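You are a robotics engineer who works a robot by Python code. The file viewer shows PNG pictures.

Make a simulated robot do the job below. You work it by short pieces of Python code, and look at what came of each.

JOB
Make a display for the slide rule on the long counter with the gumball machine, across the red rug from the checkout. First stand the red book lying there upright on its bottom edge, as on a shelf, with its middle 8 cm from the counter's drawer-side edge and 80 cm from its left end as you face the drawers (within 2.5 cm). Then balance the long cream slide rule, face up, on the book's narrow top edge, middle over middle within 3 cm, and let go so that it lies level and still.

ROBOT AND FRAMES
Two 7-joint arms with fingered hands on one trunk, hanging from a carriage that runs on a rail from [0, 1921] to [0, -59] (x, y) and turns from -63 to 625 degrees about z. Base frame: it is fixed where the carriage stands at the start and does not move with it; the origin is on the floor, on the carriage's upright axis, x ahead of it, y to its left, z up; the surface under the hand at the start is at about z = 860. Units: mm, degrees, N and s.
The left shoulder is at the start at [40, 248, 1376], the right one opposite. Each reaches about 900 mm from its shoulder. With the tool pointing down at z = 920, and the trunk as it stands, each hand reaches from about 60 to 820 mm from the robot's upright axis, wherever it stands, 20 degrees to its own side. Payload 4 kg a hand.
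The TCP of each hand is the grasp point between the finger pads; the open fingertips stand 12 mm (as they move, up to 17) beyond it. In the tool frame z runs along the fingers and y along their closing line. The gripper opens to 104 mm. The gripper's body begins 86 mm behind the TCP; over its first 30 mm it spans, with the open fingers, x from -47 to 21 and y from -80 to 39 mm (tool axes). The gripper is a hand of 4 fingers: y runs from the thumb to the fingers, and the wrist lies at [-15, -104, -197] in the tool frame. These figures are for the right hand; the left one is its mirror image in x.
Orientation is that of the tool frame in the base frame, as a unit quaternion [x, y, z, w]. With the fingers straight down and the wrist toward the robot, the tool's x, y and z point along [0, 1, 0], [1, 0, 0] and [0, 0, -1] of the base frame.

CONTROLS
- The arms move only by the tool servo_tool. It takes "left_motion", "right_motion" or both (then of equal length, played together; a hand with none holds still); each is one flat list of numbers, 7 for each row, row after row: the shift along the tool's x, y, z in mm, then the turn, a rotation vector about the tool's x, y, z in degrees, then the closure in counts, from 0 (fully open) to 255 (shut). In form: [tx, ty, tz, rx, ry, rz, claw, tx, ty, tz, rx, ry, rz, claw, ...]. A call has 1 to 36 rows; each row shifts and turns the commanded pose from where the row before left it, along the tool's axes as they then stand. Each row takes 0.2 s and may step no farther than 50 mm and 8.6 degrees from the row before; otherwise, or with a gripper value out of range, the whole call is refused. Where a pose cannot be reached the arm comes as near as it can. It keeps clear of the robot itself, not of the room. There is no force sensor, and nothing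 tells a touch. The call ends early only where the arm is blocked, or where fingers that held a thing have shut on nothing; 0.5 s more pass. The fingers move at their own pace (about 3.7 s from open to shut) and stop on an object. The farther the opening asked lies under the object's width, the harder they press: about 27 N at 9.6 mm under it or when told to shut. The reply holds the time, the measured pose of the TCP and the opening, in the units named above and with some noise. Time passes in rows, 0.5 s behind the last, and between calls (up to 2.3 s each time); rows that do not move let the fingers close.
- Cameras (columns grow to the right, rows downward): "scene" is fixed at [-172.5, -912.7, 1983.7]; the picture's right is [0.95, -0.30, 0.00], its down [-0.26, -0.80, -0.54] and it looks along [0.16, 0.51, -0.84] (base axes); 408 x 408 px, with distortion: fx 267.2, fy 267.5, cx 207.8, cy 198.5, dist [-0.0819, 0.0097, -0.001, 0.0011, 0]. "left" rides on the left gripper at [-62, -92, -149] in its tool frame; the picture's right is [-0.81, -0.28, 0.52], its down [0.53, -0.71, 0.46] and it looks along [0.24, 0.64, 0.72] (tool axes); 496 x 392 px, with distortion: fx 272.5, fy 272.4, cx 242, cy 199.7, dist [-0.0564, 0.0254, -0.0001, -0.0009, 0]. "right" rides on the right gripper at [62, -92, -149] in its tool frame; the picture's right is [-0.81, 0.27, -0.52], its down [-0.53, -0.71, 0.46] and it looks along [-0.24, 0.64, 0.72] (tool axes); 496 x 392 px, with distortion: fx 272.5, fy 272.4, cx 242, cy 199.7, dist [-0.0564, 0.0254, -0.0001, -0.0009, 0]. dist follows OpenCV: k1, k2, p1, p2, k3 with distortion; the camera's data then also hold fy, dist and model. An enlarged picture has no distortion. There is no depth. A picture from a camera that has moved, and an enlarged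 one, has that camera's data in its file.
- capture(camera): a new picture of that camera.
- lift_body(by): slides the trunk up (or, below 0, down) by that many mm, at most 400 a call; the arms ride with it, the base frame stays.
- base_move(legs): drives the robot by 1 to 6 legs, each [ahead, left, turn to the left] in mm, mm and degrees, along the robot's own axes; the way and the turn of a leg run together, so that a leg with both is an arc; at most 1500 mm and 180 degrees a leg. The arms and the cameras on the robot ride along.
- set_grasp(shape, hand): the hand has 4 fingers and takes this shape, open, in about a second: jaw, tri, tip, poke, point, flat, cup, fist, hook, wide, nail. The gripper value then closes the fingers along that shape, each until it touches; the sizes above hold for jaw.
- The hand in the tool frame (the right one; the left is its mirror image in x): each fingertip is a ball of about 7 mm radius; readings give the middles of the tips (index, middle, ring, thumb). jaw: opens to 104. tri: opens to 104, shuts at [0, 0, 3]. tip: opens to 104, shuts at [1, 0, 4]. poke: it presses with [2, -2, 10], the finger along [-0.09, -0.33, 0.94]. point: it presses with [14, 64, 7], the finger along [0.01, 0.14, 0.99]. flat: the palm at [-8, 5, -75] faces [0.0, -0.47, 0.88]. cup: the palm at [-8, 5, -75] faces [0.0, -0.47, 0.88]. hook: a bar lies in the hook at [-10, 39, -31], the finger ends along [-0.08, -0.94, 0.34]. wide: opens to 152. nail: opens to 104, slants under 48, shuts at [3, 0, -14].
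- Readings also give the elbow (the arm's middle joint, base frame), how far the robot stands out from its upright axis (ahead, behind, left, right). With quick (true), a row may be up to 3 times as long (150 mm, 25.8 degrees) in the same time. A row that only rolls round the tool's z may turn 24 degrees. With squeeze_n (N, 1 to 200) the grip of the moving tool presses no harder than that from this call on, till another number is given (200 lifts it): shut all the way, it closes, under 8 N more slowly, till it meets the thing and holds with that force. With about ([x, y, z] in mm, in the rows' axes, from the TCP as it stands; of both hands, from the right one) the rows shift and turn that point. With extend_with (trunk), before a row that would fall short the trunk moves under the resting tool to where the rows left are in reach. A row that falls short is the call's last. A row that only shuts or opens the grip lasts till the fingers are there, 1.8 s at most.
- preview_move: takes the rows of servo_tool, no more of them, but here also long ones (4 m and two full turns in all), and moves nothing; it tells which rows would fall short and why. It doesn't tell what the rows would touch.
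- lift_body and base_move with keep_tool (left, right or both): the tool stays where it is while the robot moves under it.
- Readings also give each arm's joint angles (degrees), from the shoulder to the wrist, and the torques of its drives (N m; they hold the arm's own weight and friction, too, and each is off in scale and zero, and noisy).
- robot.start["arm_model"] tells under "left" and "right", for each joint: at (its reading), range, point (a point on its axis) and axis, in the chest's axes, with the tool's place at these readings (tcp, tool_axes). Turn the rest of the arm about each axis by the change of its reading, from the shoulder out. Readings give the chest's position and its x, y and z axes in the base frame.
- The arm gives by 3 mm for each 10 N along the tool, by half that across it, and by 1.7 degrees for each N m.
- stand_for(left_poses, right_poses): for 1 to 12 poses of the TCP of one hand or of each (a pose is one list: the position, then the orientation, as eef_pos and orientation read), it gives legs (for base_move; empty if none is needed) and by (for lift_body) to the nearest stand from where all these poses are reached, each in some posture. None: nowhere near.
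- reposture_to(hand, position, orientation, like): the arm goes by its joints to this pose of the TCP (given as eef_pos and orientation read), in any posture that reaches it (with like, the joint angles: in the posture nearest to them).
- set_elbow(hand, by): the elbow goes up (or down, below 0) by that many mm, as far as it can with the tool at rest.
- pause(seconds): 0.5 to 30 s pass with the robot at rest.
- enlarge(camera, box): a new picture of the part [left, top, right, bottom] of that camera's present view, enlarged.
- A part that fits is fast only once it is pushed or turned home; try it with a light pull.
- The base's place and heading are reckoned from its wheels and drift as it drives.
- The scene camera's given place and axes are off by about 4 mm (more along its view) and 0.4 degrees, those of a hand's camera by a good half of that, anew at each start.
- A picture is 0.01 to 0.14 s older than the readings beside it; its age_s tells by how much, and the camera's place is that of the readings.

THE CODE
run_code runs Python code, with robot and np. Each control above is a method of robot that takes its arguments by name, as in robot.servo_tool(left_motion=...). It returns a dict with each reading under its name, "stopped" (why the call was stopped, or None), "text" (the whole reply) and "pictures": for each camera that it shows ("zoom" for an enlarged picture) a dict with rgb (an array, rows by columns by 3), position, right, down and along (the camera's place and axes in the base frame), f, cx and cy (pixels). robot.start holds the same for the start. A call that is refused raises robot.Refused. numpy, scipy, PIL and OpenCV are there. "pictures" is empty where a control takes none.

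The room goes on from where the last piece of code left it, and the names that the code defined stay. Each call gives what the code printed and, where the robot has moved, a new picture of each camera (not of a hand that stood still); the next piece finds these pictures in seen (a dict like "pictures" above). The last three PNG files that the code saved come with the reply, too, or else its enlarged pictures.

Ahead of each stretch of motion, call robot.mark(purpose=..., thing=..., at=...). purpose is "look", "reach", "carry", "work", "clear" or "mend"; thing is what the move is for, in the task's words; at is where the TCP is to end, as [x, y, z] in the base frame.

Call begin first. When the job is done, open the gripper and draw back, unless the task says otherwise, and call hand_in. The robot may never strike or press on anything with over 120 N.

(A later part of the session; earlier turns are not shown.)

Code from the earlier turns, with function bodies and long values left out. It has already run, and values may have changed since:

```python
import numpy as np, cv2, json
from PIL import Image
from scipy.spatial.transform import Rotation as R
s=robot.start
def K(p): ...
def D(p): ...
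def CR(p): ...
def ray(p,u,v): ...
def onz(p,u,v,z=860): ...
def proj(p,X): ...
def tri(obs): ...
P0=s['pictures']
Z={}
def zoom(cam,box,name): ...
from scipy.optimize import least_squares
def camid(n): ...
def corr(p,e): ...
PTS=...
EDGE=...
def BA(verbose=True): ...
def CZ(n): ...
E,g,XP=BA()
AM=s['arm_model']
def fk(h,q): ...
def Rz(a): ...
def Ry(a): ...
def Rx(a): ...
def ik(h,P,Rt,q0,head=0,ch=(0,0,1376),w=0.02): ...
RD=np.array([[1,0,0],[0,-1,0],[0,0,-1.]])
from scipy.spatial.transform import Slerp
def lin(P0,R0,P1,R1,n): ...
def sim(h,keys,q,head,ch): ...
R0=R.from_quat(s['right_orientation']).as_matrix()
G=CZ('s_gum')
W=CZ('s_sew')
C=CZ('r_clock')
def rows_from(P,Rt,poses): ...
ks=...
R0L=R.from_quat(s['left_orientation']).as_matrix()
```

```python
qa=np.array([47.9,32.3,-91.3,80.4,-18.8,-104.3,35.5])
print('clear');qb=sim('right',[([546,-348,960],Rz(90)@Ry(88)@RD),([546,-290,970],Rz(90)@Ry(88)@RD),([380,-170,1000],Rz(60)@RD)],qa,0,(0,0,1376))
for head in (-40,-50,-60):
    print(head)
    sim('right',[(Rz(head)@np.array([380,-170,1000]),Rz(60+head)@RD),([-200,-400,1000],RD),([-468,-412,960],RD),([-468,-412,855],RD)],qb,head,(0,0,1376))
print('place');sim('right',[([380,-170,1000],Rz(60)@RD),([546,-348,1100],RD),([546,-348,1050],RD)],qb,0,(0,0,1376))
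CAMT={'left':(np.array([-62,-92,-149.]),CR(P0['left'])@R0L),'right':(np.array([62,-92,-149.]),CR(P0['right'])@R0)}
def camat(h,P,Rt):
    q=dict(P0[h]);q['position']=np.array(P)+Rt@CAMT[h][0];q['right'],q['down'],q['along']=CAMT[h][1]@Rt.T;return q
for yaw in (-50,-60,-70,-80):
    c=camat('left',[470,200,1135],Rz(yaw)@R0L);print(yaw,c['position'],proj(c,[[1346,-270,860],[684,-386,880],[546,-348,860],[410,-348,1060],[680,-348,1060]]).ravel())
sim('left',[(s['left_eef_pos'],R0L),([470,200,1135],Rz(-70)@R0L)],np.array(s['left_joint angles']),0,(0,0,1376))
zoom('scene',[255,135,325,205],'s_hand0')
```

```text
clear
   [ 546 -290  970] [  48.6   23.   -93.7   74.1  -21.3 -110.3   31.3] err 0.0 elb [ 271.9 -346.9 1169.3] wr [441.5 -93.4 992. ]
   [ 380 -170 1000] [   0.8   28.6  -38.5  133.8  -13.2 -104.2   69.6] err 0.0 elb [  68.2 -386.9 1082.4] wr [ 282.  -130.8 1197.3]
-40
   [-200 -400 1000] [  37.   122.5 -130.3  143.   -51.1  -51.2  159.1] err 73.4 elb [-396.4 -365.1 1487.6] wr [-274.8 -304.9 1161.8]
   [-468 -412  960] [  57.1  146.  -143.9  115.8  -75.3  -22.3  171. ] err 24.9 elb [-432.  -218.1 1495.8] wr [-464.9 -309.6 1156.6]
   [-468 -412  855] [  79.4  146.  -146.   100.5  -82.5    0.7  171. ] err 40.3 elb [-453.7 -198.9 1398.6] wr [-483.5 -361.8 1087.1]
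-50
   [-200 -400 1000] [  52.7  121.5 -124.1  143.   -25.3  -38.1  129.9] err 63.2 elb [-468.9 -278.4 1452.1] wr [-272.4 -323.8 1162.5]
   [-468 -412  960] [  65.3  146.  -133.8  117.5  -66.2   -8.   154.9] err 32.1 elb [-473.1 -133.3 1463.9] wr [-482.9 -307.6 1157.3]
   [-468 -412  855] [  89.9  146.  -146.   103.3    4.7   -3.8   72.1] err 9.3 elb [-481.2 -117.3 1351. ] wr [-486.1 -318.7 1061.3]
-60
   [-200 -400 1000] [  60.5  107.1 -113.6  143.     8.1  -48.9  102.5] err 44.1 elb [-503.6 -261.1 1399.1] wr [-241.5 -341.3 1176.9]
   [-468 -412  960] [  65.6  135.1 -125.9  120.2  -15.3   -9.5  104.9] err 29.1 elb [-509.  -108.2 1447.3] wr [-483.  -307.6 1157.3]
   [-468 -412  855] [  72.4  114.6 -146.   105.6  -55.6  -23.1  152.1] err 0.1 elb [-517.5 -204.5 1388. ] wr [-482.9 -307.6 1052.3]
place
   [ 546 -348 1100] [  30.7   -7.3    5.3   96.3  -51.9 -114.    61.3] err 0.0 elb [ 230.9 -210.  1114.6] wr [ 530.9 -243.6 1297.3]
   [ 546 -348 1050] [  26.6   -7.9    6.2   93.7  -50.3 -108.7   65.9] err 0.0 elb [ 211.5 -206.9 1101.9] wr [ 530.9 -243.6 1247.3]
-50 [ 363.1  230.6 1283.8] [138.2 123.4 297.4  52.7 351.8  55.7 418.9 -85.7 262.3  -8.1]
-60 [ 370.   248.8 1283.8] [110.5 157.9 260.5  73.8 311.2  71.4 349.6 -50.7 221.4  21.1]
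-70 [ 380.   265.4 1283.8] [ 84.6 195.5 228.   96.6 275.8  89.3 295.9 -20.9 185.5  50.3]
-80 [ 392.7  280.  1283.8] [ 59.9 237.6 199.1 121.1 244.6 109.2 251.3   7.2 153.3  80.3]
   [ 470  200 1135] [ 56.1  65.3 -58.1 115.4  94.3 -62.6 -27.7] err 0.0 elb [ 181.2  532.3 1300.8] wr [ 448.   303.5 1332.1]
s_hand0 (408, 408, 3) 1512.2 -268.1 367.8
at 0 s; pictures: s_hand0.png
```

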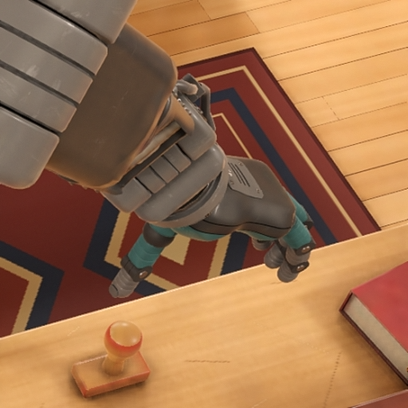

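```python
for by in (100,200,300):
  for head in (-60,):
    print(by,head)
    ch=(0,by,1376)
    q=sim('right',[(Rz(head)@np.array([460,-250,1000])+[0,by,0],Rz(60+head)@RD),([-250,-400,1000],RD),([-468,-412,960],RD),([-468,-412,865],RD)],qb,head,ch)
    print(' back');sim('right',[(Rz(60)@(np.array([-250,-330,1100])-[0,by,0])+[0,by,0],Rz(60)@RD),([546,-348,1100],RD),([546,-348,1060],RD)],q,0,ch)
print(robot.stand_for(right_poses=[[-468,-412,865]+list(R.from_matrix(RD).as_quat()),[-468,-412,1000]+list(R.from_matrix(RD).as_quat())])['text'])
```

```text
100 -60
   [-250 -400 1000] [-53.8  38.7  33.1 137.3  23.1 -63.3  45.8] err 0.0 elb [-472.6  -10.5 1212.1] wr [-265.1 -295.5 1197.3]
   [-468 -412  960] [-65.   34.3  52.1 110.   58.1 -40.    6.7] err 0.0 elb [-482.    32.6 1251.4] wr [-483.1 -307.5 1157.2]
   [-468 -412  865] [-55.8  34.9  38.6  97.3  53.9 -30.5   3.5] err 0.0 elb [-468.3   11.3 1212.8] wr [-483.1 -307.5 1062.2]
 back
   [ 546 -348 1100] [-65.  128.4  43.4  94.1  74.5 -86.1 131. ] err 34.3 elb [ 247.2 -389.4 1447.9] wr [ 531.  -243.6 1297.3]
   [ 546 -348 1060] [-65.  133.9  34.7  92.1  77.8 -77.8 134.6] err 0.0 elb [ 266.3 -369.7 1453.6] wr [ 531.  -243.6 1257.3]
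200 -60
   [-250 -400 1000] [-34.7  47.9  26.1 120.9  29.5 -65.3  41.8] err 0.0 elb [-459.2   -1.  1189.8] wr [-265.1 -295.5 1197.3]
   [-468 -412  960] [-47.8  45.8  45.7  95.   57.5 -45.5   5.6] err 0.0 elb [-480.5   39.9 1218.8] wr [-483.1 -307.5 1157.2]
   [-468 -412  865] [-38.4  44.7  31.7  82.1  56.3 -34.8   1. ] err 0.0 elb [-460.6   21.4 1188.1] wr [-483.1 -307.5 1062.2]
 back
   [ 546 -348 1100] [  32.3   41.8  -11.2   86.7    5.1 -111.5   81.1] err 0.0 elb [ 197.  -260.  1184.3] wr [ 530.9 -243.6 1297.3]
   [ 546 -348 1060] [  29.3   40.6  -11.5   84.7    4.5 -107.2   83.4] err 0.0 elb [ 188.6 -254.8 1172.3] wr [ 530.9 -243.6 1257.3]
300 -60
   [-250 -400 1000] [-12.4  55.   11.7 101.2  34.6 -62.8  37.2] err 0.0 elb [-433.2   14.7 1193. ] wr [-265.1 -295.5 1197.3]
   [-468 -412  960] [-24.1  56.3  30.   74.3  59.9 -46.5   0.4] err 0.0 elb [-458.1   40.1 1212.3] wr [-483.1 -307.5 1157.2]
   [-468 -412  865] [-11.3  51.   17.7  59.1  60.9 -37.1  -9.5] err 0.0 elb [-423.6   20.7 1177.4] wr [-483.1 -307.5 1062.2]
 back
   [ 546 -348 1100] [  34.8   44.    -4.4   73.6    3.4 -100.6   71.2] err 0.0 elb [ 199.1 -172.3 1200.6] wr [ 530.9 -243.6 1297.3]
   [ 546 -348 1060] [ 32.1  42.7  -4.5  71.4   2.9 -96.4  73.3] err 0.0 elb [ 193.4 -166.6 1188.8] wr [ 530.9 -243.6 1257.3]
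legs: []
by: -200.0
at 0 s; pictures: scene
```

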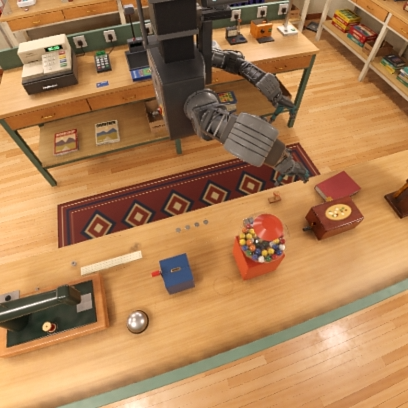

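```python
robot.mark(purpose='reach',thing='red book',at=[686,-386,872])
r=robot.set_grasp(shape='wide',hand='right');print(r['text'])
zoom('scene',[255,135,325,205],'s_hand1')
p=robot.capture(camera='right')['pictures']['right']
Image.fromarray(p['rgb']).resize((992,784),Image.LANCZOS).save('r1.png')
print(onz(P0['scene'],0,118),onz(P0['scene'],319,50))
```

```text
time: 0.9
left_eef_pos: [451.6, -85.0, 1135.2]
left_orientation: [0.707, 0.707, 0.001, 0.0]
left_finger_gap: 103.6
left_shape: jaw
left_fingertips: [[-5.8, 58.0, 2.9], [11.5, 59.2, 4.8], [27.9, 59.5, 0.1], [-1.3, -59.5, 2.1]]
left_joint angles: [64.4, 9.3, -75.7, 108.7, 29.9, -104.9, 82.2]
left_joint torques: [14.78, -1.44, 8.56, 3.04, -0.59, 0.23, -0.24]
left_elbow: [335.9, 271.2, 1240.9]
right_eef_pos: [348.9, -384.1, 1086.4]
right_orientation: [0.707, 0.707, -0.001, 0.001]
right_finger_gap: 148.9
right_shape: wide
right_fingertips: [[6.4, 82.2, -12.9], [-11.2, 80.6, -11.1], [-27.5, 79.0, -12.7], [-1.2, -82.7, -14.4]]
right_joint angles: [4.5, 125.4, -41.9, 143.6, 20.9, -25.5, 96.9]
right_joint torques: [5.61, 10.72, 4.62, -1.47, -0.29, -0.01, -0.14]
right_elbow: [48.5, -523.7, 1550.1]
trunk travel left (down, up): [-578.0, 185.0]
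robot x, y, heading: [3.6, -3.1, -0.1]
stands out: [528.0, 94.0, 337.0, 605.0]
chest position: [0.0, 1.1, 1376.3]
chest axes: [[1.0, 0.0, 0.0], [0.0, 1.0, 0.0], [0.0, 0.0, 1.0]]
s_hand1 (408, 408, 3) 1512.2 -268.1 367.8
[-1083.1   799.    860. ] [1354.9  872.2  860. ]
at 1 s; pictures: scene, right, s_hand1.png, r1.png
```

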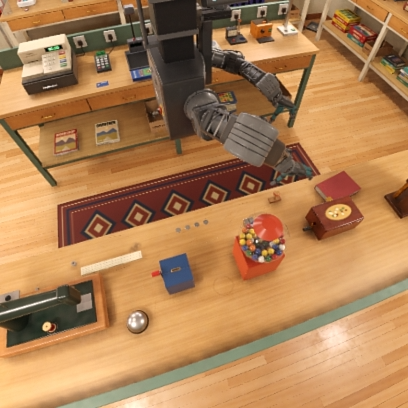

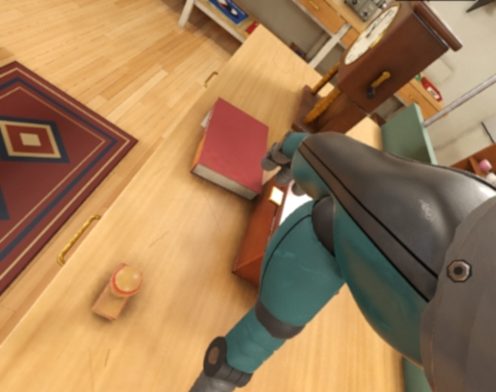

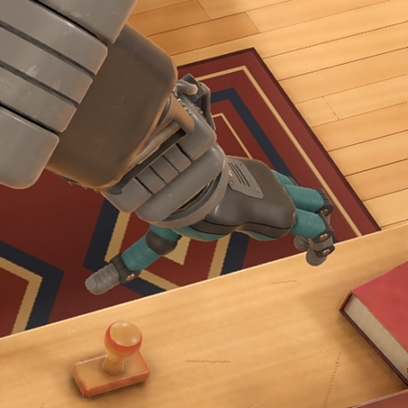

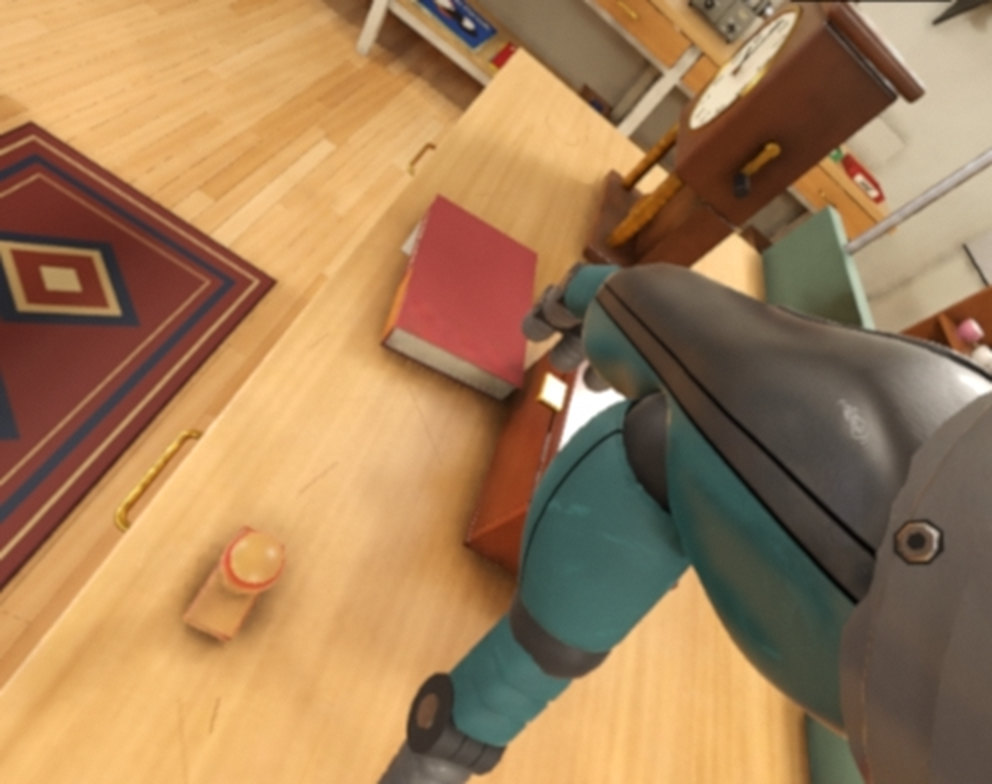

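```python
st=r
def pose(st,h): return np.array(st[h+'_eef_pos'],float),R.from_quat(st[h+'_orientation']).as_matrix()
def show(name,pts=(),scale=2,crop=None,out=None,p=None,lines=()):
    p=p or CZ(name);im=cv2.resize(np.ascontiguousarray(p['rgb']),None,fx=scale,fy=scale,interpolation=cv2.INTER_CUBIC)
    T=lambda X:tuple(int(round(a)) for a in ((proj(p,X)[0]+.5)*scale-.5))
    for X in pts: cv2.drawMarker(im,T(X),(0,255,0),cv2.MARKER_CROSS,9,1)
    for a,b in lines: cv2.line(im,T(a),T(b),(0,255,255),1,cv2.LINE_AA)
    if crop: im=im[crop[1]*scale:crop[3]*scale,crop[0]*scale:crop[2]*scale]
    Image.fromarray(im).save((out or name+'_v')+'.png')
P,Rt=pose(st,'right')
tips=[P+Rt@np.array(t) for t in st['right_fingertips']]
zoom('right',[160,270,320,392],'r_thumb')
show('r_thumb',tips)
show('s_hand1',tips,scale=5,crop=(70,160,350,310))
show('s_hand0',[P+Rt@np.array(t) for t in s['right_fingertips']],scale=5,crop=(70,160,350,310))
```

```text
r_thumb (388, 496, 3) 823.7 253.5 -211.2
at 1 s; pictures: r_thumb_v.png, s_hand1_v.png, s_hand0_v.png
```

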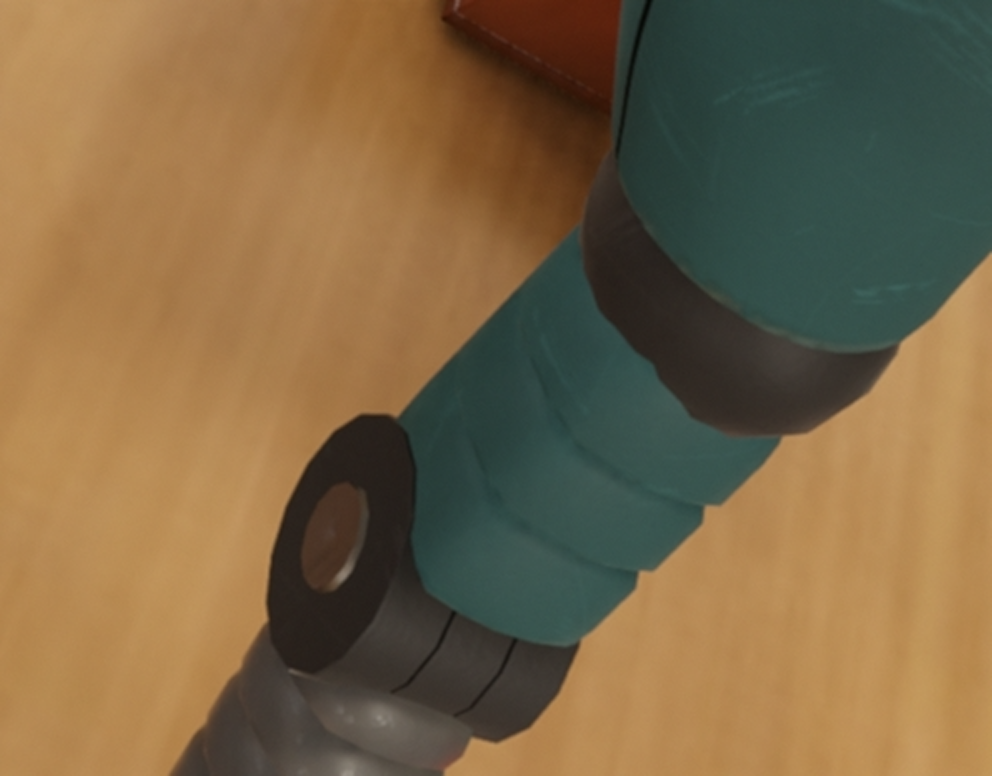

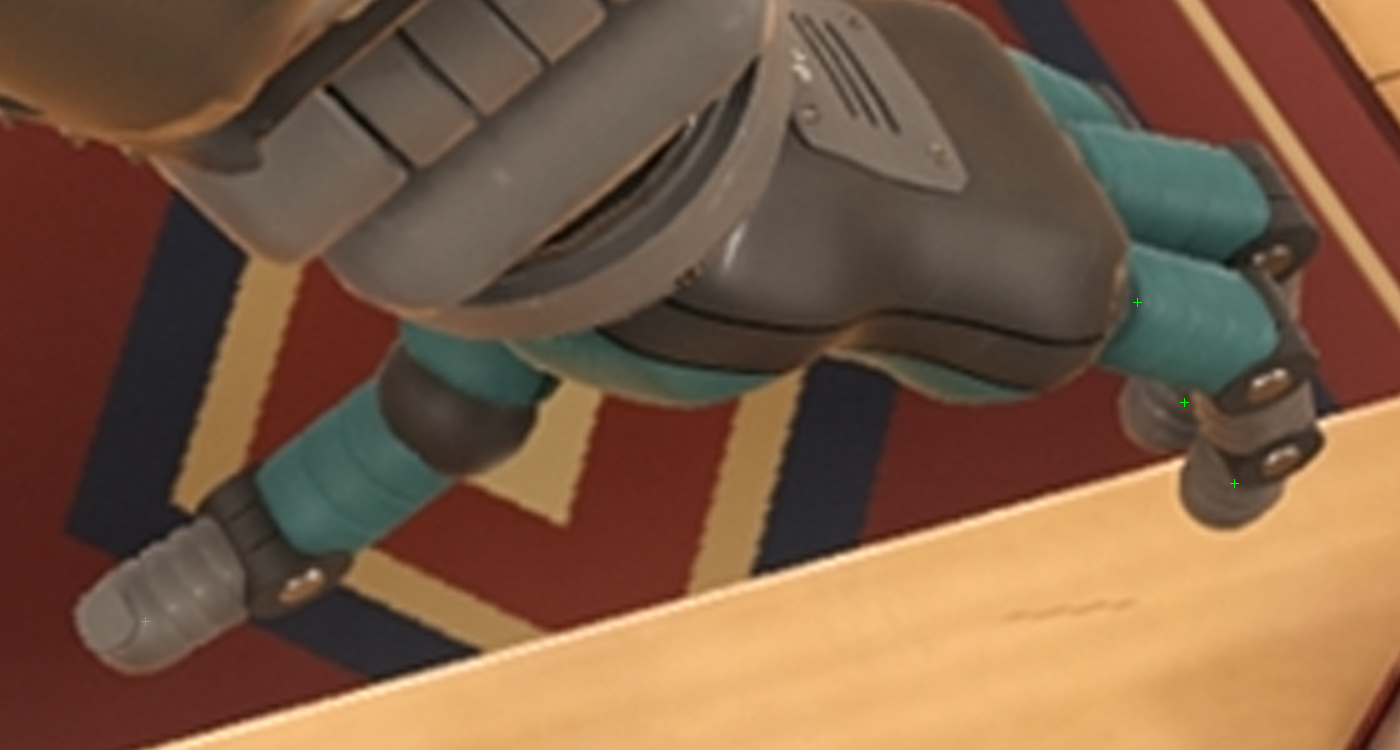

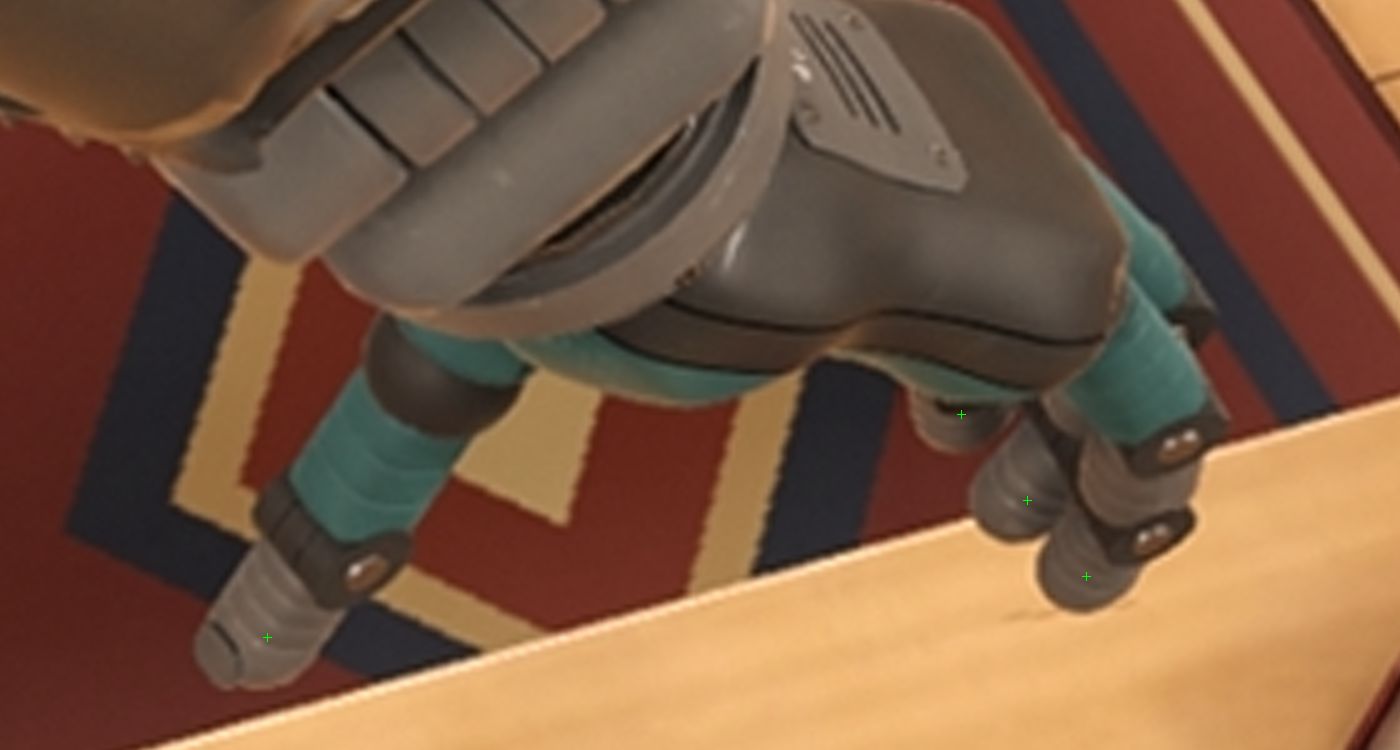

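```python
Z['r_0']=P0['right'];Z['l_0']=P0['left'];Z['r_1']=p
def tl(o): X,e=tri(o);return Rt.T@(X-P),np.round(e,1)
print('wide dist',tl([(CZ('s_hand1'),125,269.6),(CZ('r_thumb'),215,290)]))
print('wide cap',tl([(CZ('s_hand1'),70+302/5,160+585/5),(CZ('r_thumb'),167,268)]))
print('wide mid',tl([(CZ('s_hand1'),161.4,240),(CZ('r_thumb'),375,130)]))
print('jaw dist',tl([(CZ('s_hand0'),136.6,267.6),(CZ('r_0'),222,335)]))
print('jaw mid',tl([(CZ('s_hand0'),158.4,233),(CZ('r_0'),263,297)]))
def onx(p,u,v,x):
    d=Rt.T@ray(p,u,v);o=Rt.T@(p['position']-P);return o+d*(x-o[0])/d[0]
for n,uv in [('s_hand1',(1268,383)),('s_hand1',(1280,458)),('s_hand0',(1180,443)),('s_hand0',(1153,537))]:
    print(n,onx(CZ(n),70+uv[0]/5,160+uv[1]/5,15))
```

```text
wide dist (array([ -2. , -65.5, -25. ]), array([0.7, 0.7]))
wide cap (array([ -0.7, -60.4, -11.5]), array([3.3, 3.3]))
wide mid (array([ -4.4, -45.1, -53.9]), array([0.6, 0.6]))
jaw dist (array([  1.8, -53.4, -17.1]), array([1.4, 1.4]))
jaw mid (array([  4.1, -42. , -50.4]), array([0.4, 0.4]))
s_hand1 [ 15.  126.8  35.8]
s_hand1 [ 15.  137.4  59.4]
s_hand0 [ 15.  115.1  46.2]
s_hand0 [ 15.  119.5  72.6]
at 1 s; pictures: none, as the robot has not moved
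```

```python
from scipy.interpolate import PchipInterpolator, CubicSpline
from scipy.spatial.transform import RotationSpline
def path(keys,n=None,vmax=40,wmax=7.5,ease=0.25):
    Ps=np.array([k[0] for k in keys],float);Rs=R.from_matrix([k[1] for k in keys])
    d=np.maximum(np.linalg.norm(np.diff(Ps,axis=0),axis=1)/vmax,np.degrees((Rs[:-1].inv()*Rs[1:]).magnitude())/wmax)+1e-6
    t=np.r_[0,np.cumsum(d)];fp=PchipInterpolator(t,Ps)
    Rm=Rs[len(keys)//2];fr=PchipInterpolator(t,(Rs*Rm.inv()).as_rotvec())
    def mk(n):
        u=(np.arange(n)+.5)/n;v=np.minimum(1,np.minimum(u,1-u)/ease+0.15) if ease else np.ones(n)
        return [(fp(x),(R.from_rotvec(fr(x))*Rm).as_matrix()) for x in np.minimum(np.cumsum(v)/v.sum(),1)*t[-1]]
    if n: return mk(n)
    n=max(1,int(np.ceil(t[-1])))
    while True:
        o=mk(n);a=np.array(rows_from(*keys[0][:2],[(p_,r_,0) for p_,r_ in o])).reshape(-1,7)
        if np.linalg.norm(a[:,:3],axis=1).max()<=vmax*1.1 and np.linalg.norm(a[:,3:6],axis=1).max()<=wmax*1.1: return o
        n+=1
CMD={'left':pose(st,'left'),'right':pose(st,'right')}
def mkrows(h,ps,claw):
    c=np.broadcast_to(claw,(len(ps),));return rows_from(*CMD[h],[(p_,r_,float(k)) for (p_,r_),k in zip(ps,c)])
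def rep(r,hs=('right',)):
    print('t',r['time'],'stopped',r['stopped'],'chest',r['chest position'],'base',r['robot x, y, heading'])
    for h in hs:
        P,Rt=pose(r,h);print(h,P,'dP',P-CMD[h][0],'dR',np.round(np.degrees(R.from_matrix(Rt@CMD[h][1].T).as_rotvec()),2).tolist(),'gap',r[h+'_finger_gap'],r[h+'_fingertips'])
        print('  q',r[h+'_joint angles'],'tau',r[h+'_joint torques'],'elbow',r[h+'_elbow'])
def go(right=None,left=None,rc=0,lc=0,**kw):
    global st
    a={}
    if right: a['right_motion']=mkrows('right',right,rc)
    if left: a['left_motion']=mkrows('left',left,lc)
    r=robot.servo_tool(**a,**kw);st=r
    if right: CMD['right']=right[-1]
    if left: CMD['left']=left[-1]
    rep(r,[h for h,x in (('right',right),('left',left)) if x])
    if r['stopped']: print(r['text'])
    return r
for n,uv in [('s_hand1',(1268,383)),('s_hand1',(1280,458)),('s_hand0',(1180,443)),('s_hand0',(1153,537))]:
    print(n,onx(CZ(n),70+uv[0]/5,160+uv[1]/5,-37))
RG=Rz(10)@RD@Rx(2)
print('finger side dz',RG@np.array([0,70,0]))
pr=path([CMD['right'],([560,-365,1040],Rz(35)@RD),([675,-380,985],Rz(13)@RD@Rx(2)),([686,-386,930],RG)])
pl=path([CMD['left'],([470,180,1090],Rz(-80)@R0L)],n=len(pr))
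print(len(pr))
print(robot.preview_move(right_motion=mkrows('right',pr,0),left_motion=mkrows('left',pl,0))['text'])
```

```text
s_hand1 [-37.   64.8 -53.3]
s_hand1 [-37.   74.5 -31.9]
s_hand0 [-37.   54.3 -43.9]
s_hand0 [-37.   58.2 -20. ]
finger side dz [ 12.1 -68.9  -2.4]
16
every row is in reach
left fingertips at the last pose, as now bent (base frame): [[474.0, 122.0, 1086.0], [491.0, 124.0, 1085.0], [508.0, 126.0, 1089.0], [460.0, 238.0, 1087.0]]
right fingertips at the last pose, as now bent (base frame): [[706.0, -466.0, 939.0], [689.0, -468.0, 937.0], [672.0, -469.0, 939.0], [671.0, -305.0, 946.0]]
at 1 s; pictures: scene
```

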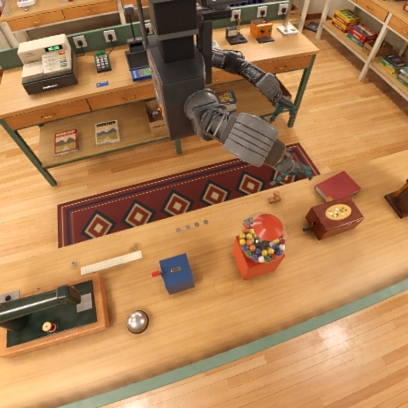

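```python
robot.mark(purpose='reach',thing='red book',at=[686,-383,880])
r=go(right=pr,left=pl)
zoom('scene',[298,150,373,225],'s_h2')
Z['r_2']=robot.capture(camera='right')['pictures']['right']
def zoomat(cam,X,half,name):
    p=P0['scene'] if cam=='scene' else camat(cam,*pose(st,cam))
    u,v=proj(p,X)[0];H,W=p['rgb'].shape[:2];hv=half*H/W
    u=np.clip(u,half,W-half);v=np.clip(v,hv,H-hv)
    return zoom(cam,[int(u-half),int(v-hv),int(u+half),int(v+hv)],name)
zoomat('left',[684,-386,900],55,'l_h2')
a,b,c=XP['bk_near_sp'],XP['bk_far_sp'],XP['bk_far_fe'];d=a+c-b
P,Rt=pose(st,'right');tips=[P+Rt@np.array(t) for t in st['right_fingertips']]
for n in ('s_h2','r_2','l_h2'): show(n,tips+[a,b,c,d])
```

```text
t 3.4 stopped stopped in row 8 (right hand): the arm was blocked; the commanded pose is now the measured one chest [-0.5, 2.2, 1377.5] base [3.6, -3.1, -0.1]
right [ 460.7 -371.9 1067.8] dP [-225.3   14.1  137.8] dR [-1.49, -1.01, 47.48] gap 152.0 [[5.9, 81.8, -14.0], [-10.9, 82.9, -13.0], [-28.2, 83.0, -16.2], [0.2, -84.0, -14.2]]
  q [13.2, 71.7, -27.0, 127.5, 32.2, -82.5, 78.4] tau [10.1, 7.3, 7.62, 2.13, -0.57, 0.12, -0.18] elbow [92.4, -551.7, 1269.9]
left [ 457.7   10.1 1119.2] dP [ -12.3 -169.9   29.2] dR [-0.34, 0.09, 51.34] gap 103.8 [[-5.8, 58.0, 2.9], [11.5, 59.2, 4.8], [27.9, 59.5, 0.1], [-1.3, -59.5, 2.1]]
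  q [60.9, 35.0, -71.7, 122.4, 40.8, -79.3, 52.2] tau [13.87, 1.3, 8.57, 2.81, -0.52, 0.63, -0.26] elbow [290.9, 411.2, 1246.2]
time: 3.4
left_eef_pos: [457.7, 10.1, 1119.2]
left_orientation: [0.86, 0.51, 0.0, 0.003]
left_finger_gap: 103.8
left_shape: jaw
left_fingertips: [[-5.8, 58.0, 2.9], [11.5, 59.2, 4.8], [27.9, 59.5, 0.1], [-1.3, -59.5, 2.1]]
left_joint angles: [60.9, 35.0, -71.7, 122.4, 40.8, -79.3, 52.2]
left_joint torques: [13.87, 1.3, 8.57, 2.81, -0.52, 0.63, -0.26]
left_elbow: [290.9, 411.2, 1246.2]
right_eef_pos: [460.7, -371.9, 1067.8]
right_orientation: [0.877, 0.481, -0.001, -0.002]
right_finger_gap: 152.0
right_shape: wide
right_fingertips: [[5.9, 81.8, -14.0], [-10.9, 82.9, -13.0], [-28.2, 83.0, -16.2], [0.2, -84.0, -14.2]]
right_joint angles: [13.2, 71.7, -27.0, 127.5, 32.2, -82.5, 78.4]
right_joint torques: [10.1, 7.3, 7.62, 2.13, -0.57, 0.12, -0.18]
right_elbow: [92.4, -551.7, 1269.9]
left joints allow a turn about the tool's z of: [220.0, -110.0]
right joints allow a turn about the tool's z of: [90.0, -240.0]
trunk travel left (down, up): [-579.0, 184.0]
robot x, y, heading: [3.6, -3.1, -0.1]
stands out: [545.0, 94.0, 484.0, 631.0]
chest position: [-0.5, 2.2, 1377.5]
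chest axes: [[1.0, 0.0, -0.0006], [0.0, 1.0, 0.0007], [0.0006, -0.0007, 1.0]]
stopped in row 8 (right hand): the arm was blocked; the commanded pose is now the measured one
s_h2 (408, 408, 3) 1368.0 -466.0 261.5
l_h2 (388, 496, 3) 1151.9 -186.1 774.3
at 3 s; pictures: scene, right, left, s_h2_v.png, r_2_v.png, l_h2_v.png
```

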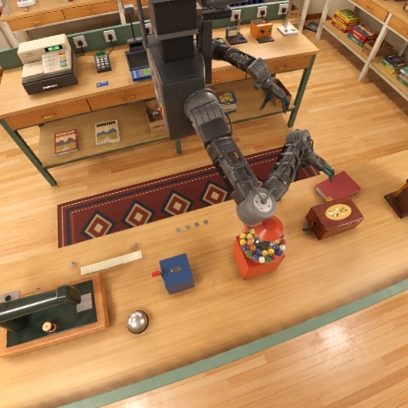

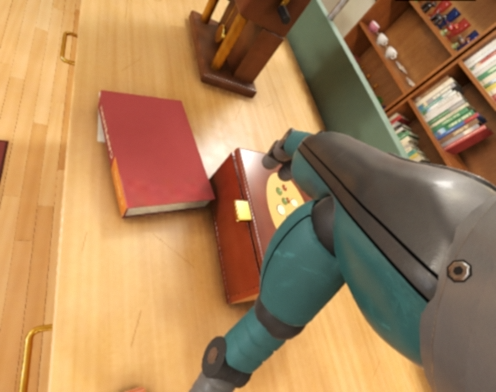

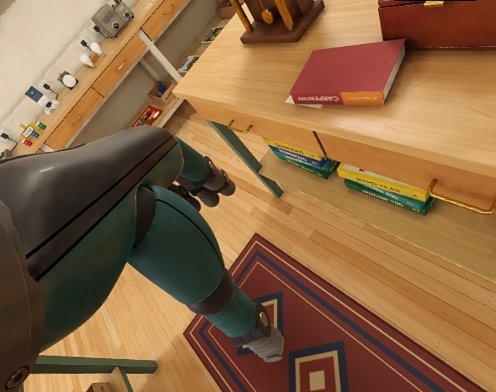

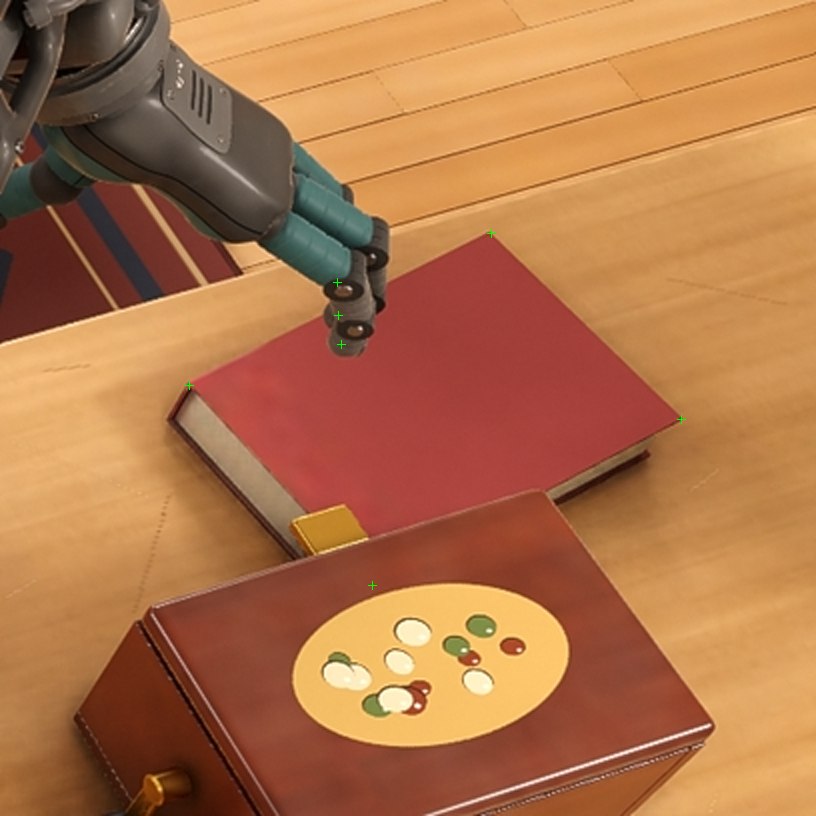

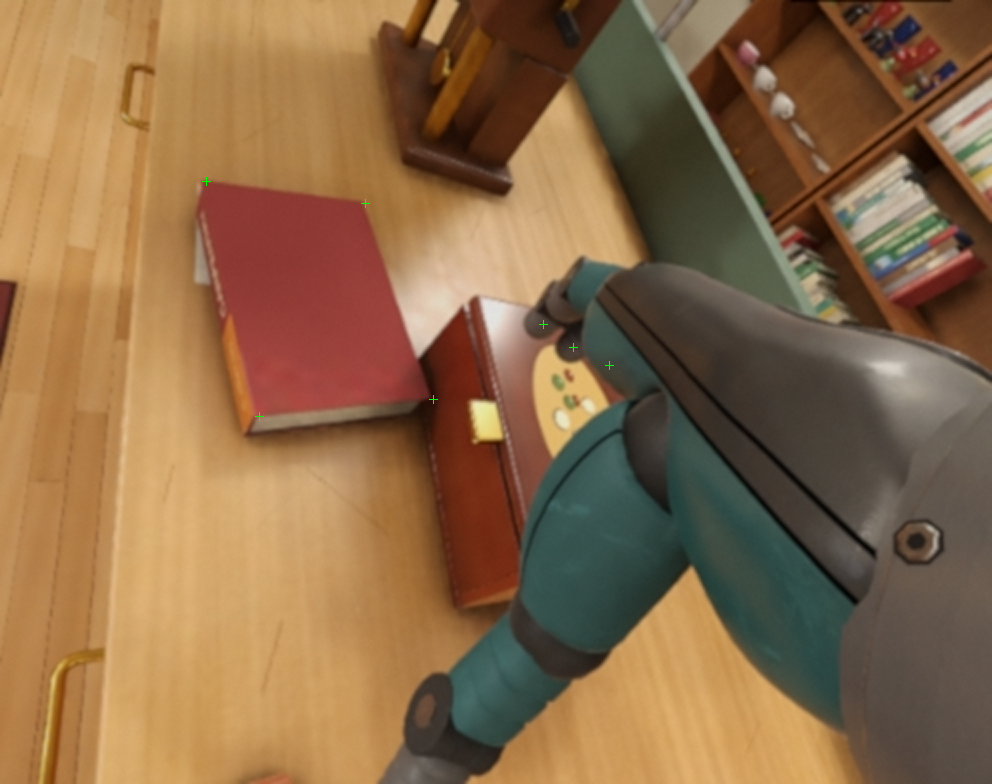

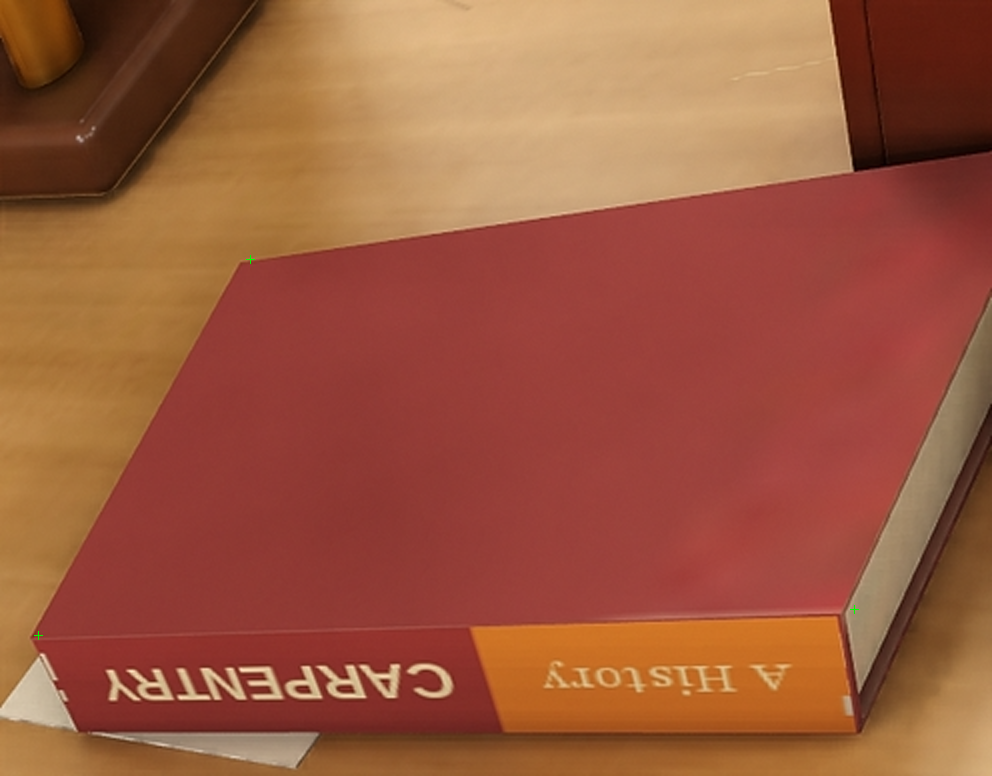

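```python
CMD={'left':pose(st,'left'),'right':pose(st,'right')}
zoom('scene',[215,200,305,290],'s_gum2')
A=Z['s_gum']['rgb'];B=Z['s_gum2']['rgb']
Image.fromarray(np.hstack([A,B,cv2.absdiff(A,B)])).resize((1836,612)).save('cmp.png')
zoom('scene',[190,120,340,270],'s_arm')
for h in ('left','right'):
    p_,r_,pts=fk(h,st[h+'_joint angles']);print(h,p_+st['chest position'],pts[3]+st['chest position'])
```

```text
s_gum2 (408, 408, 3) 1186.0 -32.2 -6.7
s_arm (408, 408, 3) 708.7 47.9 213.2
left [ 457.2   11.3 1119.9] [ 291.1  412.7 1248.6]
right [ 461.6 -370.3 1067.4] [  92.5 -549.8 1271.7]
at 3 s; pictures: s_gum2.png, cmp.png, s_arm.png
```

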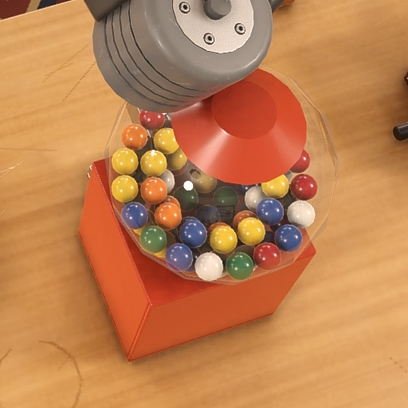

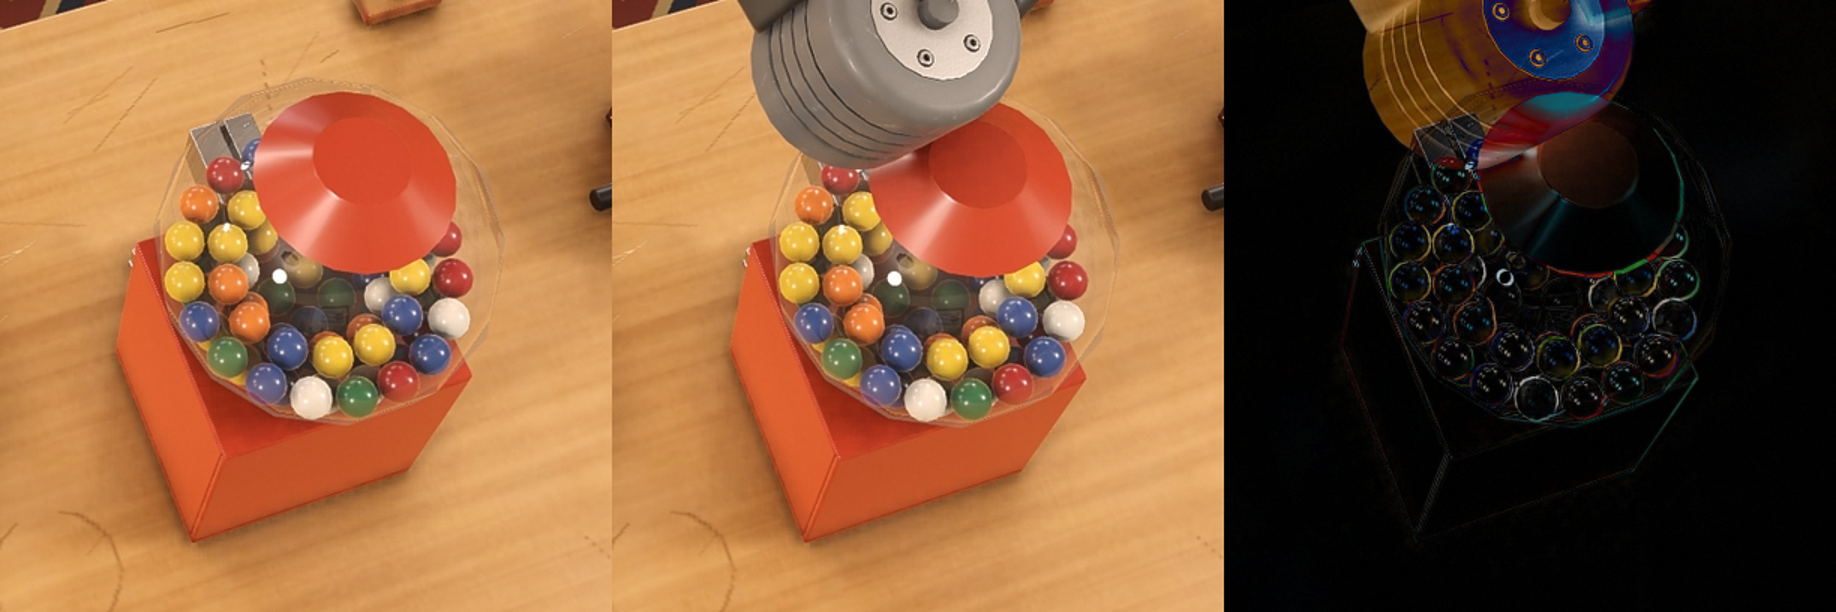

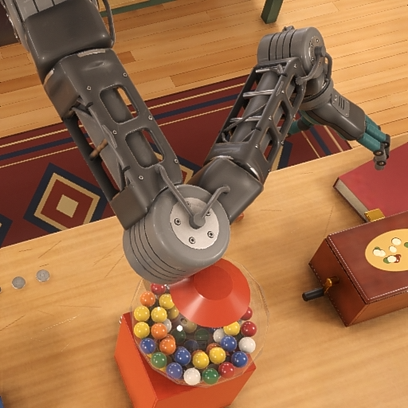

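```python
robot.mark(purpose='mend',thing='elbow off the gumball machine',at=[461,-372,1068])
st=robot.set_elbow(hand='right',by=130);rep(st)
CMD={'left':pose(st,'left'),'right':pose(st,'right')}
zoom('scene',[215,200,305,290],'s_gum3')
B=Z['s_gum3']['rgb']
Image.fromarray(np.hstack([A,B,cv2.absdiff(A,B)])).resize((1836,612)).save('cmp.png')
def gumd(X):
    X=np.atleast_2d(X);d1=np.linalg.norm(X-[130,-590,1100],axis=1)-90
    rr=np.linalg.norm(X[:,:2]-[130,-590],axis=1);d2=np.hypot(np.maximum(rr-40,0),np.maximum(X[:,2]-1210,0))
    d3=np.linalg.norm(np.maximum(np.abs(X-[130,-580,935])-[76,90,75],0),axis=1)
    return np.minimum(np.minimum(d1,d2),d3)
def elbow_circle(P,Rt,head=0,ch=(0,0,1376)):
    S=Rz(head)@np.array([40,-248.3,0])+ch;W=P+Rt@np.array([-15,-104.4,-197.3]);L=np.linalg.norm(W-S);u=(W-S)/L
    a=(326**2-353**2+L*L)/(2*L);rad=np.sqrt(max(326**2-a*a,0));e1=np.cross(u,[0,0,1]);e1/=np.linalg.norm(e1);e2=np.cross(u,e1)
    th=np.linspace(0,2*np.pi,90)[:,None];return S+a*u+rad*(np.cos(th)*e1+np.sin(th)*e2),L
pr=path([CMD['right'],([590,-362,1040],Rz(35)@RD),([675,-380,985],Rz(13)@RD@Rx(2)),([686,-386,930],RG)],ease=0.15,vmax=42)
for p_,r_ in [CMD['right']]+pr:
    c,L=elbow_circle(p_,r_);g_=gumd(c);print(p_,round(L),round(g_.min()),c[g_.argmin()])
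```

```text
t 6.6 stopped None chest [0.6, 0.9, 1377.5] base [3.6, -3.1, -0.1]
right [ 463.  -371.3 1069.3] dP [2.3 0.6 1.5] dR [-0.1, -0.05, -0.1] gap 152.0 [[5.9, 81.8, -14.0], [-10.9, 82.9, -13.0], [-28.2, 83.0, -16.2], [0.2, -84.0, -14.2]]
  q [115.4, 76.8, -137.2, 127.5, 41.0, -68.9, 97.4] tau [9.87, -4.65, 8.0, -0.14, -0.6, 0.06, -0.12] elbow [135.2, -556.8, 1396.5]
s_gum3 (408, 408, 3) 1186.0 -32.2 -6.7
[ 463.  -371.3 1069.3] 354 37 [  86.  -538.3 1234.4]
[ 485.1 -368.1 1066.6] 376 30 [ 109.  -524.2 1216.7]
[ 525.2 -364.1 1059.2] 419 42 [ 143.9 -479.5 1170.9]
[ 561.7 -362.3 1049.6] 463 66 [ 181.2 -463.2 1175.6]
[ 594.4 -362.1 1038.4] 505 97 [ 213.6 -444.1 1181.6]
[ 626.5 -366.  1025.1] 550 134 [ 245.3 -421.2 1191. ]
[ 655.3 -373.2 1008.1] 595 174 [ 274.4 -394.9 1203.2]
[ 674.3 -379.7  986.5] 628 208 [ 294.9 -369.6 1212.9]
[ 683.8 -384.   952.5] 652 235 [ 309.4 -347.7 1221.6]
[ 686. -386.  930.] 663 252 [ 315.4 -330.3 1222. ]
at 7 s; pictures: scene, s_gum3.png, cmp.png
```

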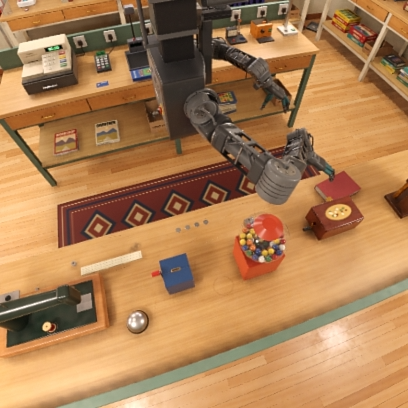

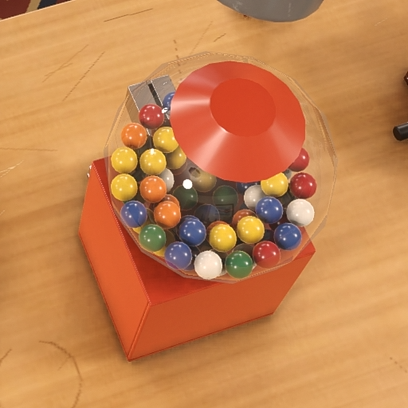

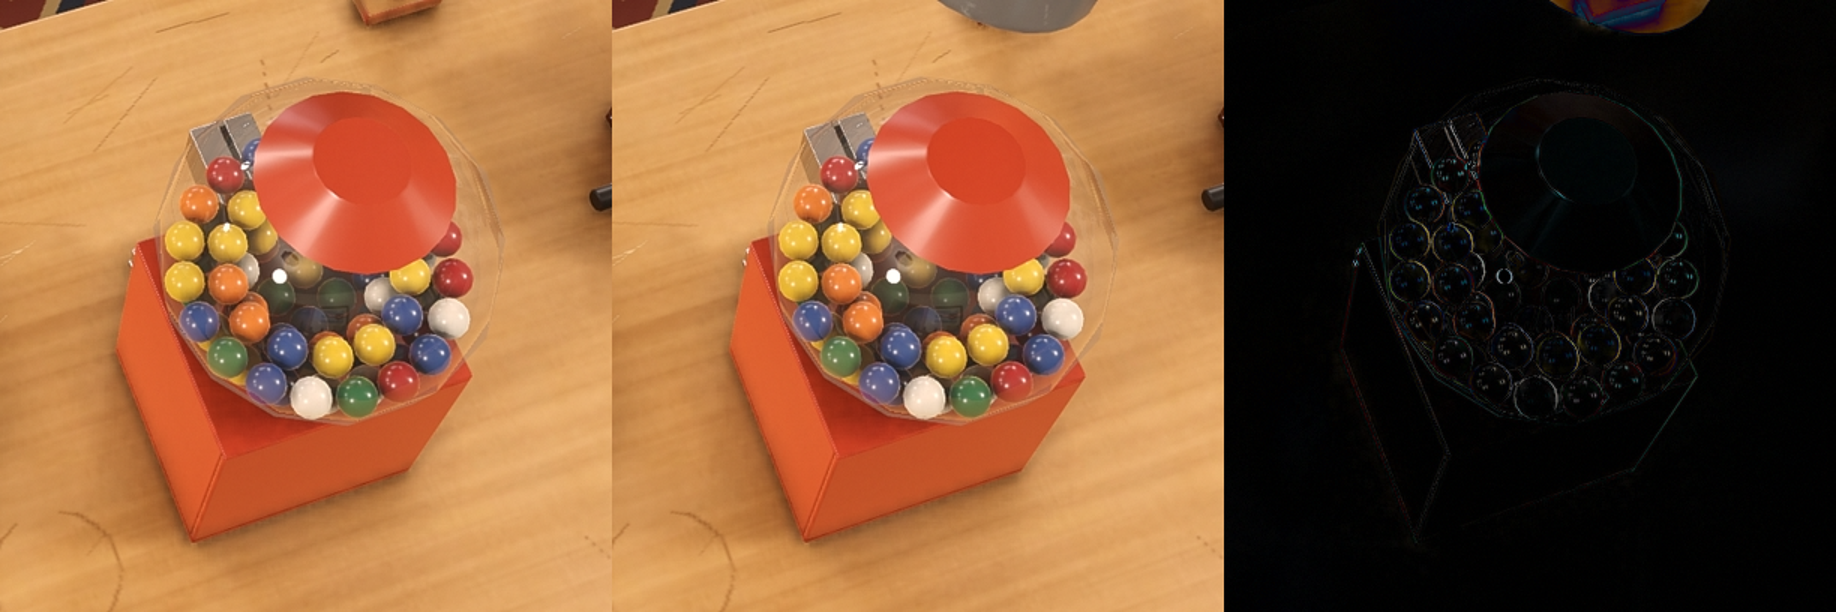

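```python
zoomat('left',[1346,-270,860],42,'l_corner2')
pr=path([CMD['right'],([595,-352,1045],Rz(38)@RD),([675,-378,987],Rz(13)@RD@Rx(2)),([687,-385,930],RG)],ease=0,vmax=42)
pl=path([CMD['left'],([470,180,1090],Rz(-75)@R0L)],n=len(pr),ease=0)
for p_,r_ in pr:
    c,L=elbow_circle(p_,r_);g_=gumd(c);print(p_,round(L),round(g_.min()))
pv=robot.preview_move(right_motion=mkrows('right',pr,0),left_motion=mkrows('left',pl,0))['text'];print(pv)
if pv.startswith('every'):
    robot.mark(purpose='reach',thing='red book',at=[686,-383,880])
    r=go(right=pr,left=pl)
    zoom('scene',[298,150,373,225],'s_h3')
    Z['r_3']=robot.capture(camera='right')['pictures']['right']
    zoomat('left',[684,-386,900],55,'l_h3')
    a,b,c=XP['bk_near_sp'],XP['bk_far_sp'],XP['bk_far_fe'];d=a+c-b
    P,Rt=pose(st,'right');tips=[P+Rt@np.array(t) for t in st['right_fingertips']]
    for n in ('s_h3','r_3','l_h3'): show(n,tips+[a,b,c,d])
```

```text
l_corner2 (388, 496, 3) 1520.0 644.5 800.7
[ 505.  -361.8 1065.4] 395 33
[ 543.1 -355.7 1059. ] 436 52
[ 576.4 -352.5 1050.9] 475 78
[ 604.4 -352.5 1041.6] 511 106
[ 630.1 -358.  1029.9] 549 137
[ 652.6 -366.8 1015. ] 587 169
[ 669.8 -375.4  996.2] 618 199
[ 680.6 -380.8  970. ] 641 223
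[ 687. -385.  930.] 664 254
every row is in reach
left fingertips at the last pose, as now bent (base frame): [[479.0, 122.0, 1087.0], [496.0, 125.0, 1086.0], [513.0, 129.0, 1090.0], [455.0, 236.0, 1088.0]]
right fingertips at the last pose, as now bent (base frame): [[706.0, -466.0, 939.0], [690.0, -470.0, 938.0], [673.0, -473.0, 942.0], [671.0, -304.0, 946.0]]
t 9.0 stopped None chest [0.5, 0.9, 1377.4] base [3.6, -3.1, -0.1]
right [ 686.9 -386.4  925.4] dP [-0.1 -1.4 -4.6] dR [-0.05, 0.05, -0.01] gap 152.0 [[5.9, 81.8, -14.0], [-10.9, 82.9, -13.0], [-28.2, 83.0, -16.2], [0.2, -84.0, -14.2]]
  q [73.9, 19.9, -110.9, 32.9, 66.6, -69.7, 108.0] tau [22.27, 1.56, 3.2, -2.82, -0.63, -0.1, -0.09] elbow [341.3, -334.8, 1279.1]
left [ 469.   179.2 1090.4] dP [-1.  -0.8  0.4] dR [-0.06, 0.08, 0.29] gap 103.8 [[-5.8, 58.0, 2.9], [11.5, 59.2, 4.8], [27.9, 59.5, 0.1], [-1.3, -59.5, 2.1]]
  q [57.5, 62.1, -66.3, 112.5, 93.6, -58.1, -33.0] tau [12.68, 5.04, 8.98, 2.31, 0.32, 0.59, -0.26] elbow [198.0, 523.9, 1292.7]
s_h3 (408, 408, 3) 1368.0 -466.0 261.5
l_h3 (388, 496, 3) 1192.5 439.5 654.4
at 9 s; pictures: scene, right, left, s_h3_v.png, r_3_v.png, l_h3_v.png
```

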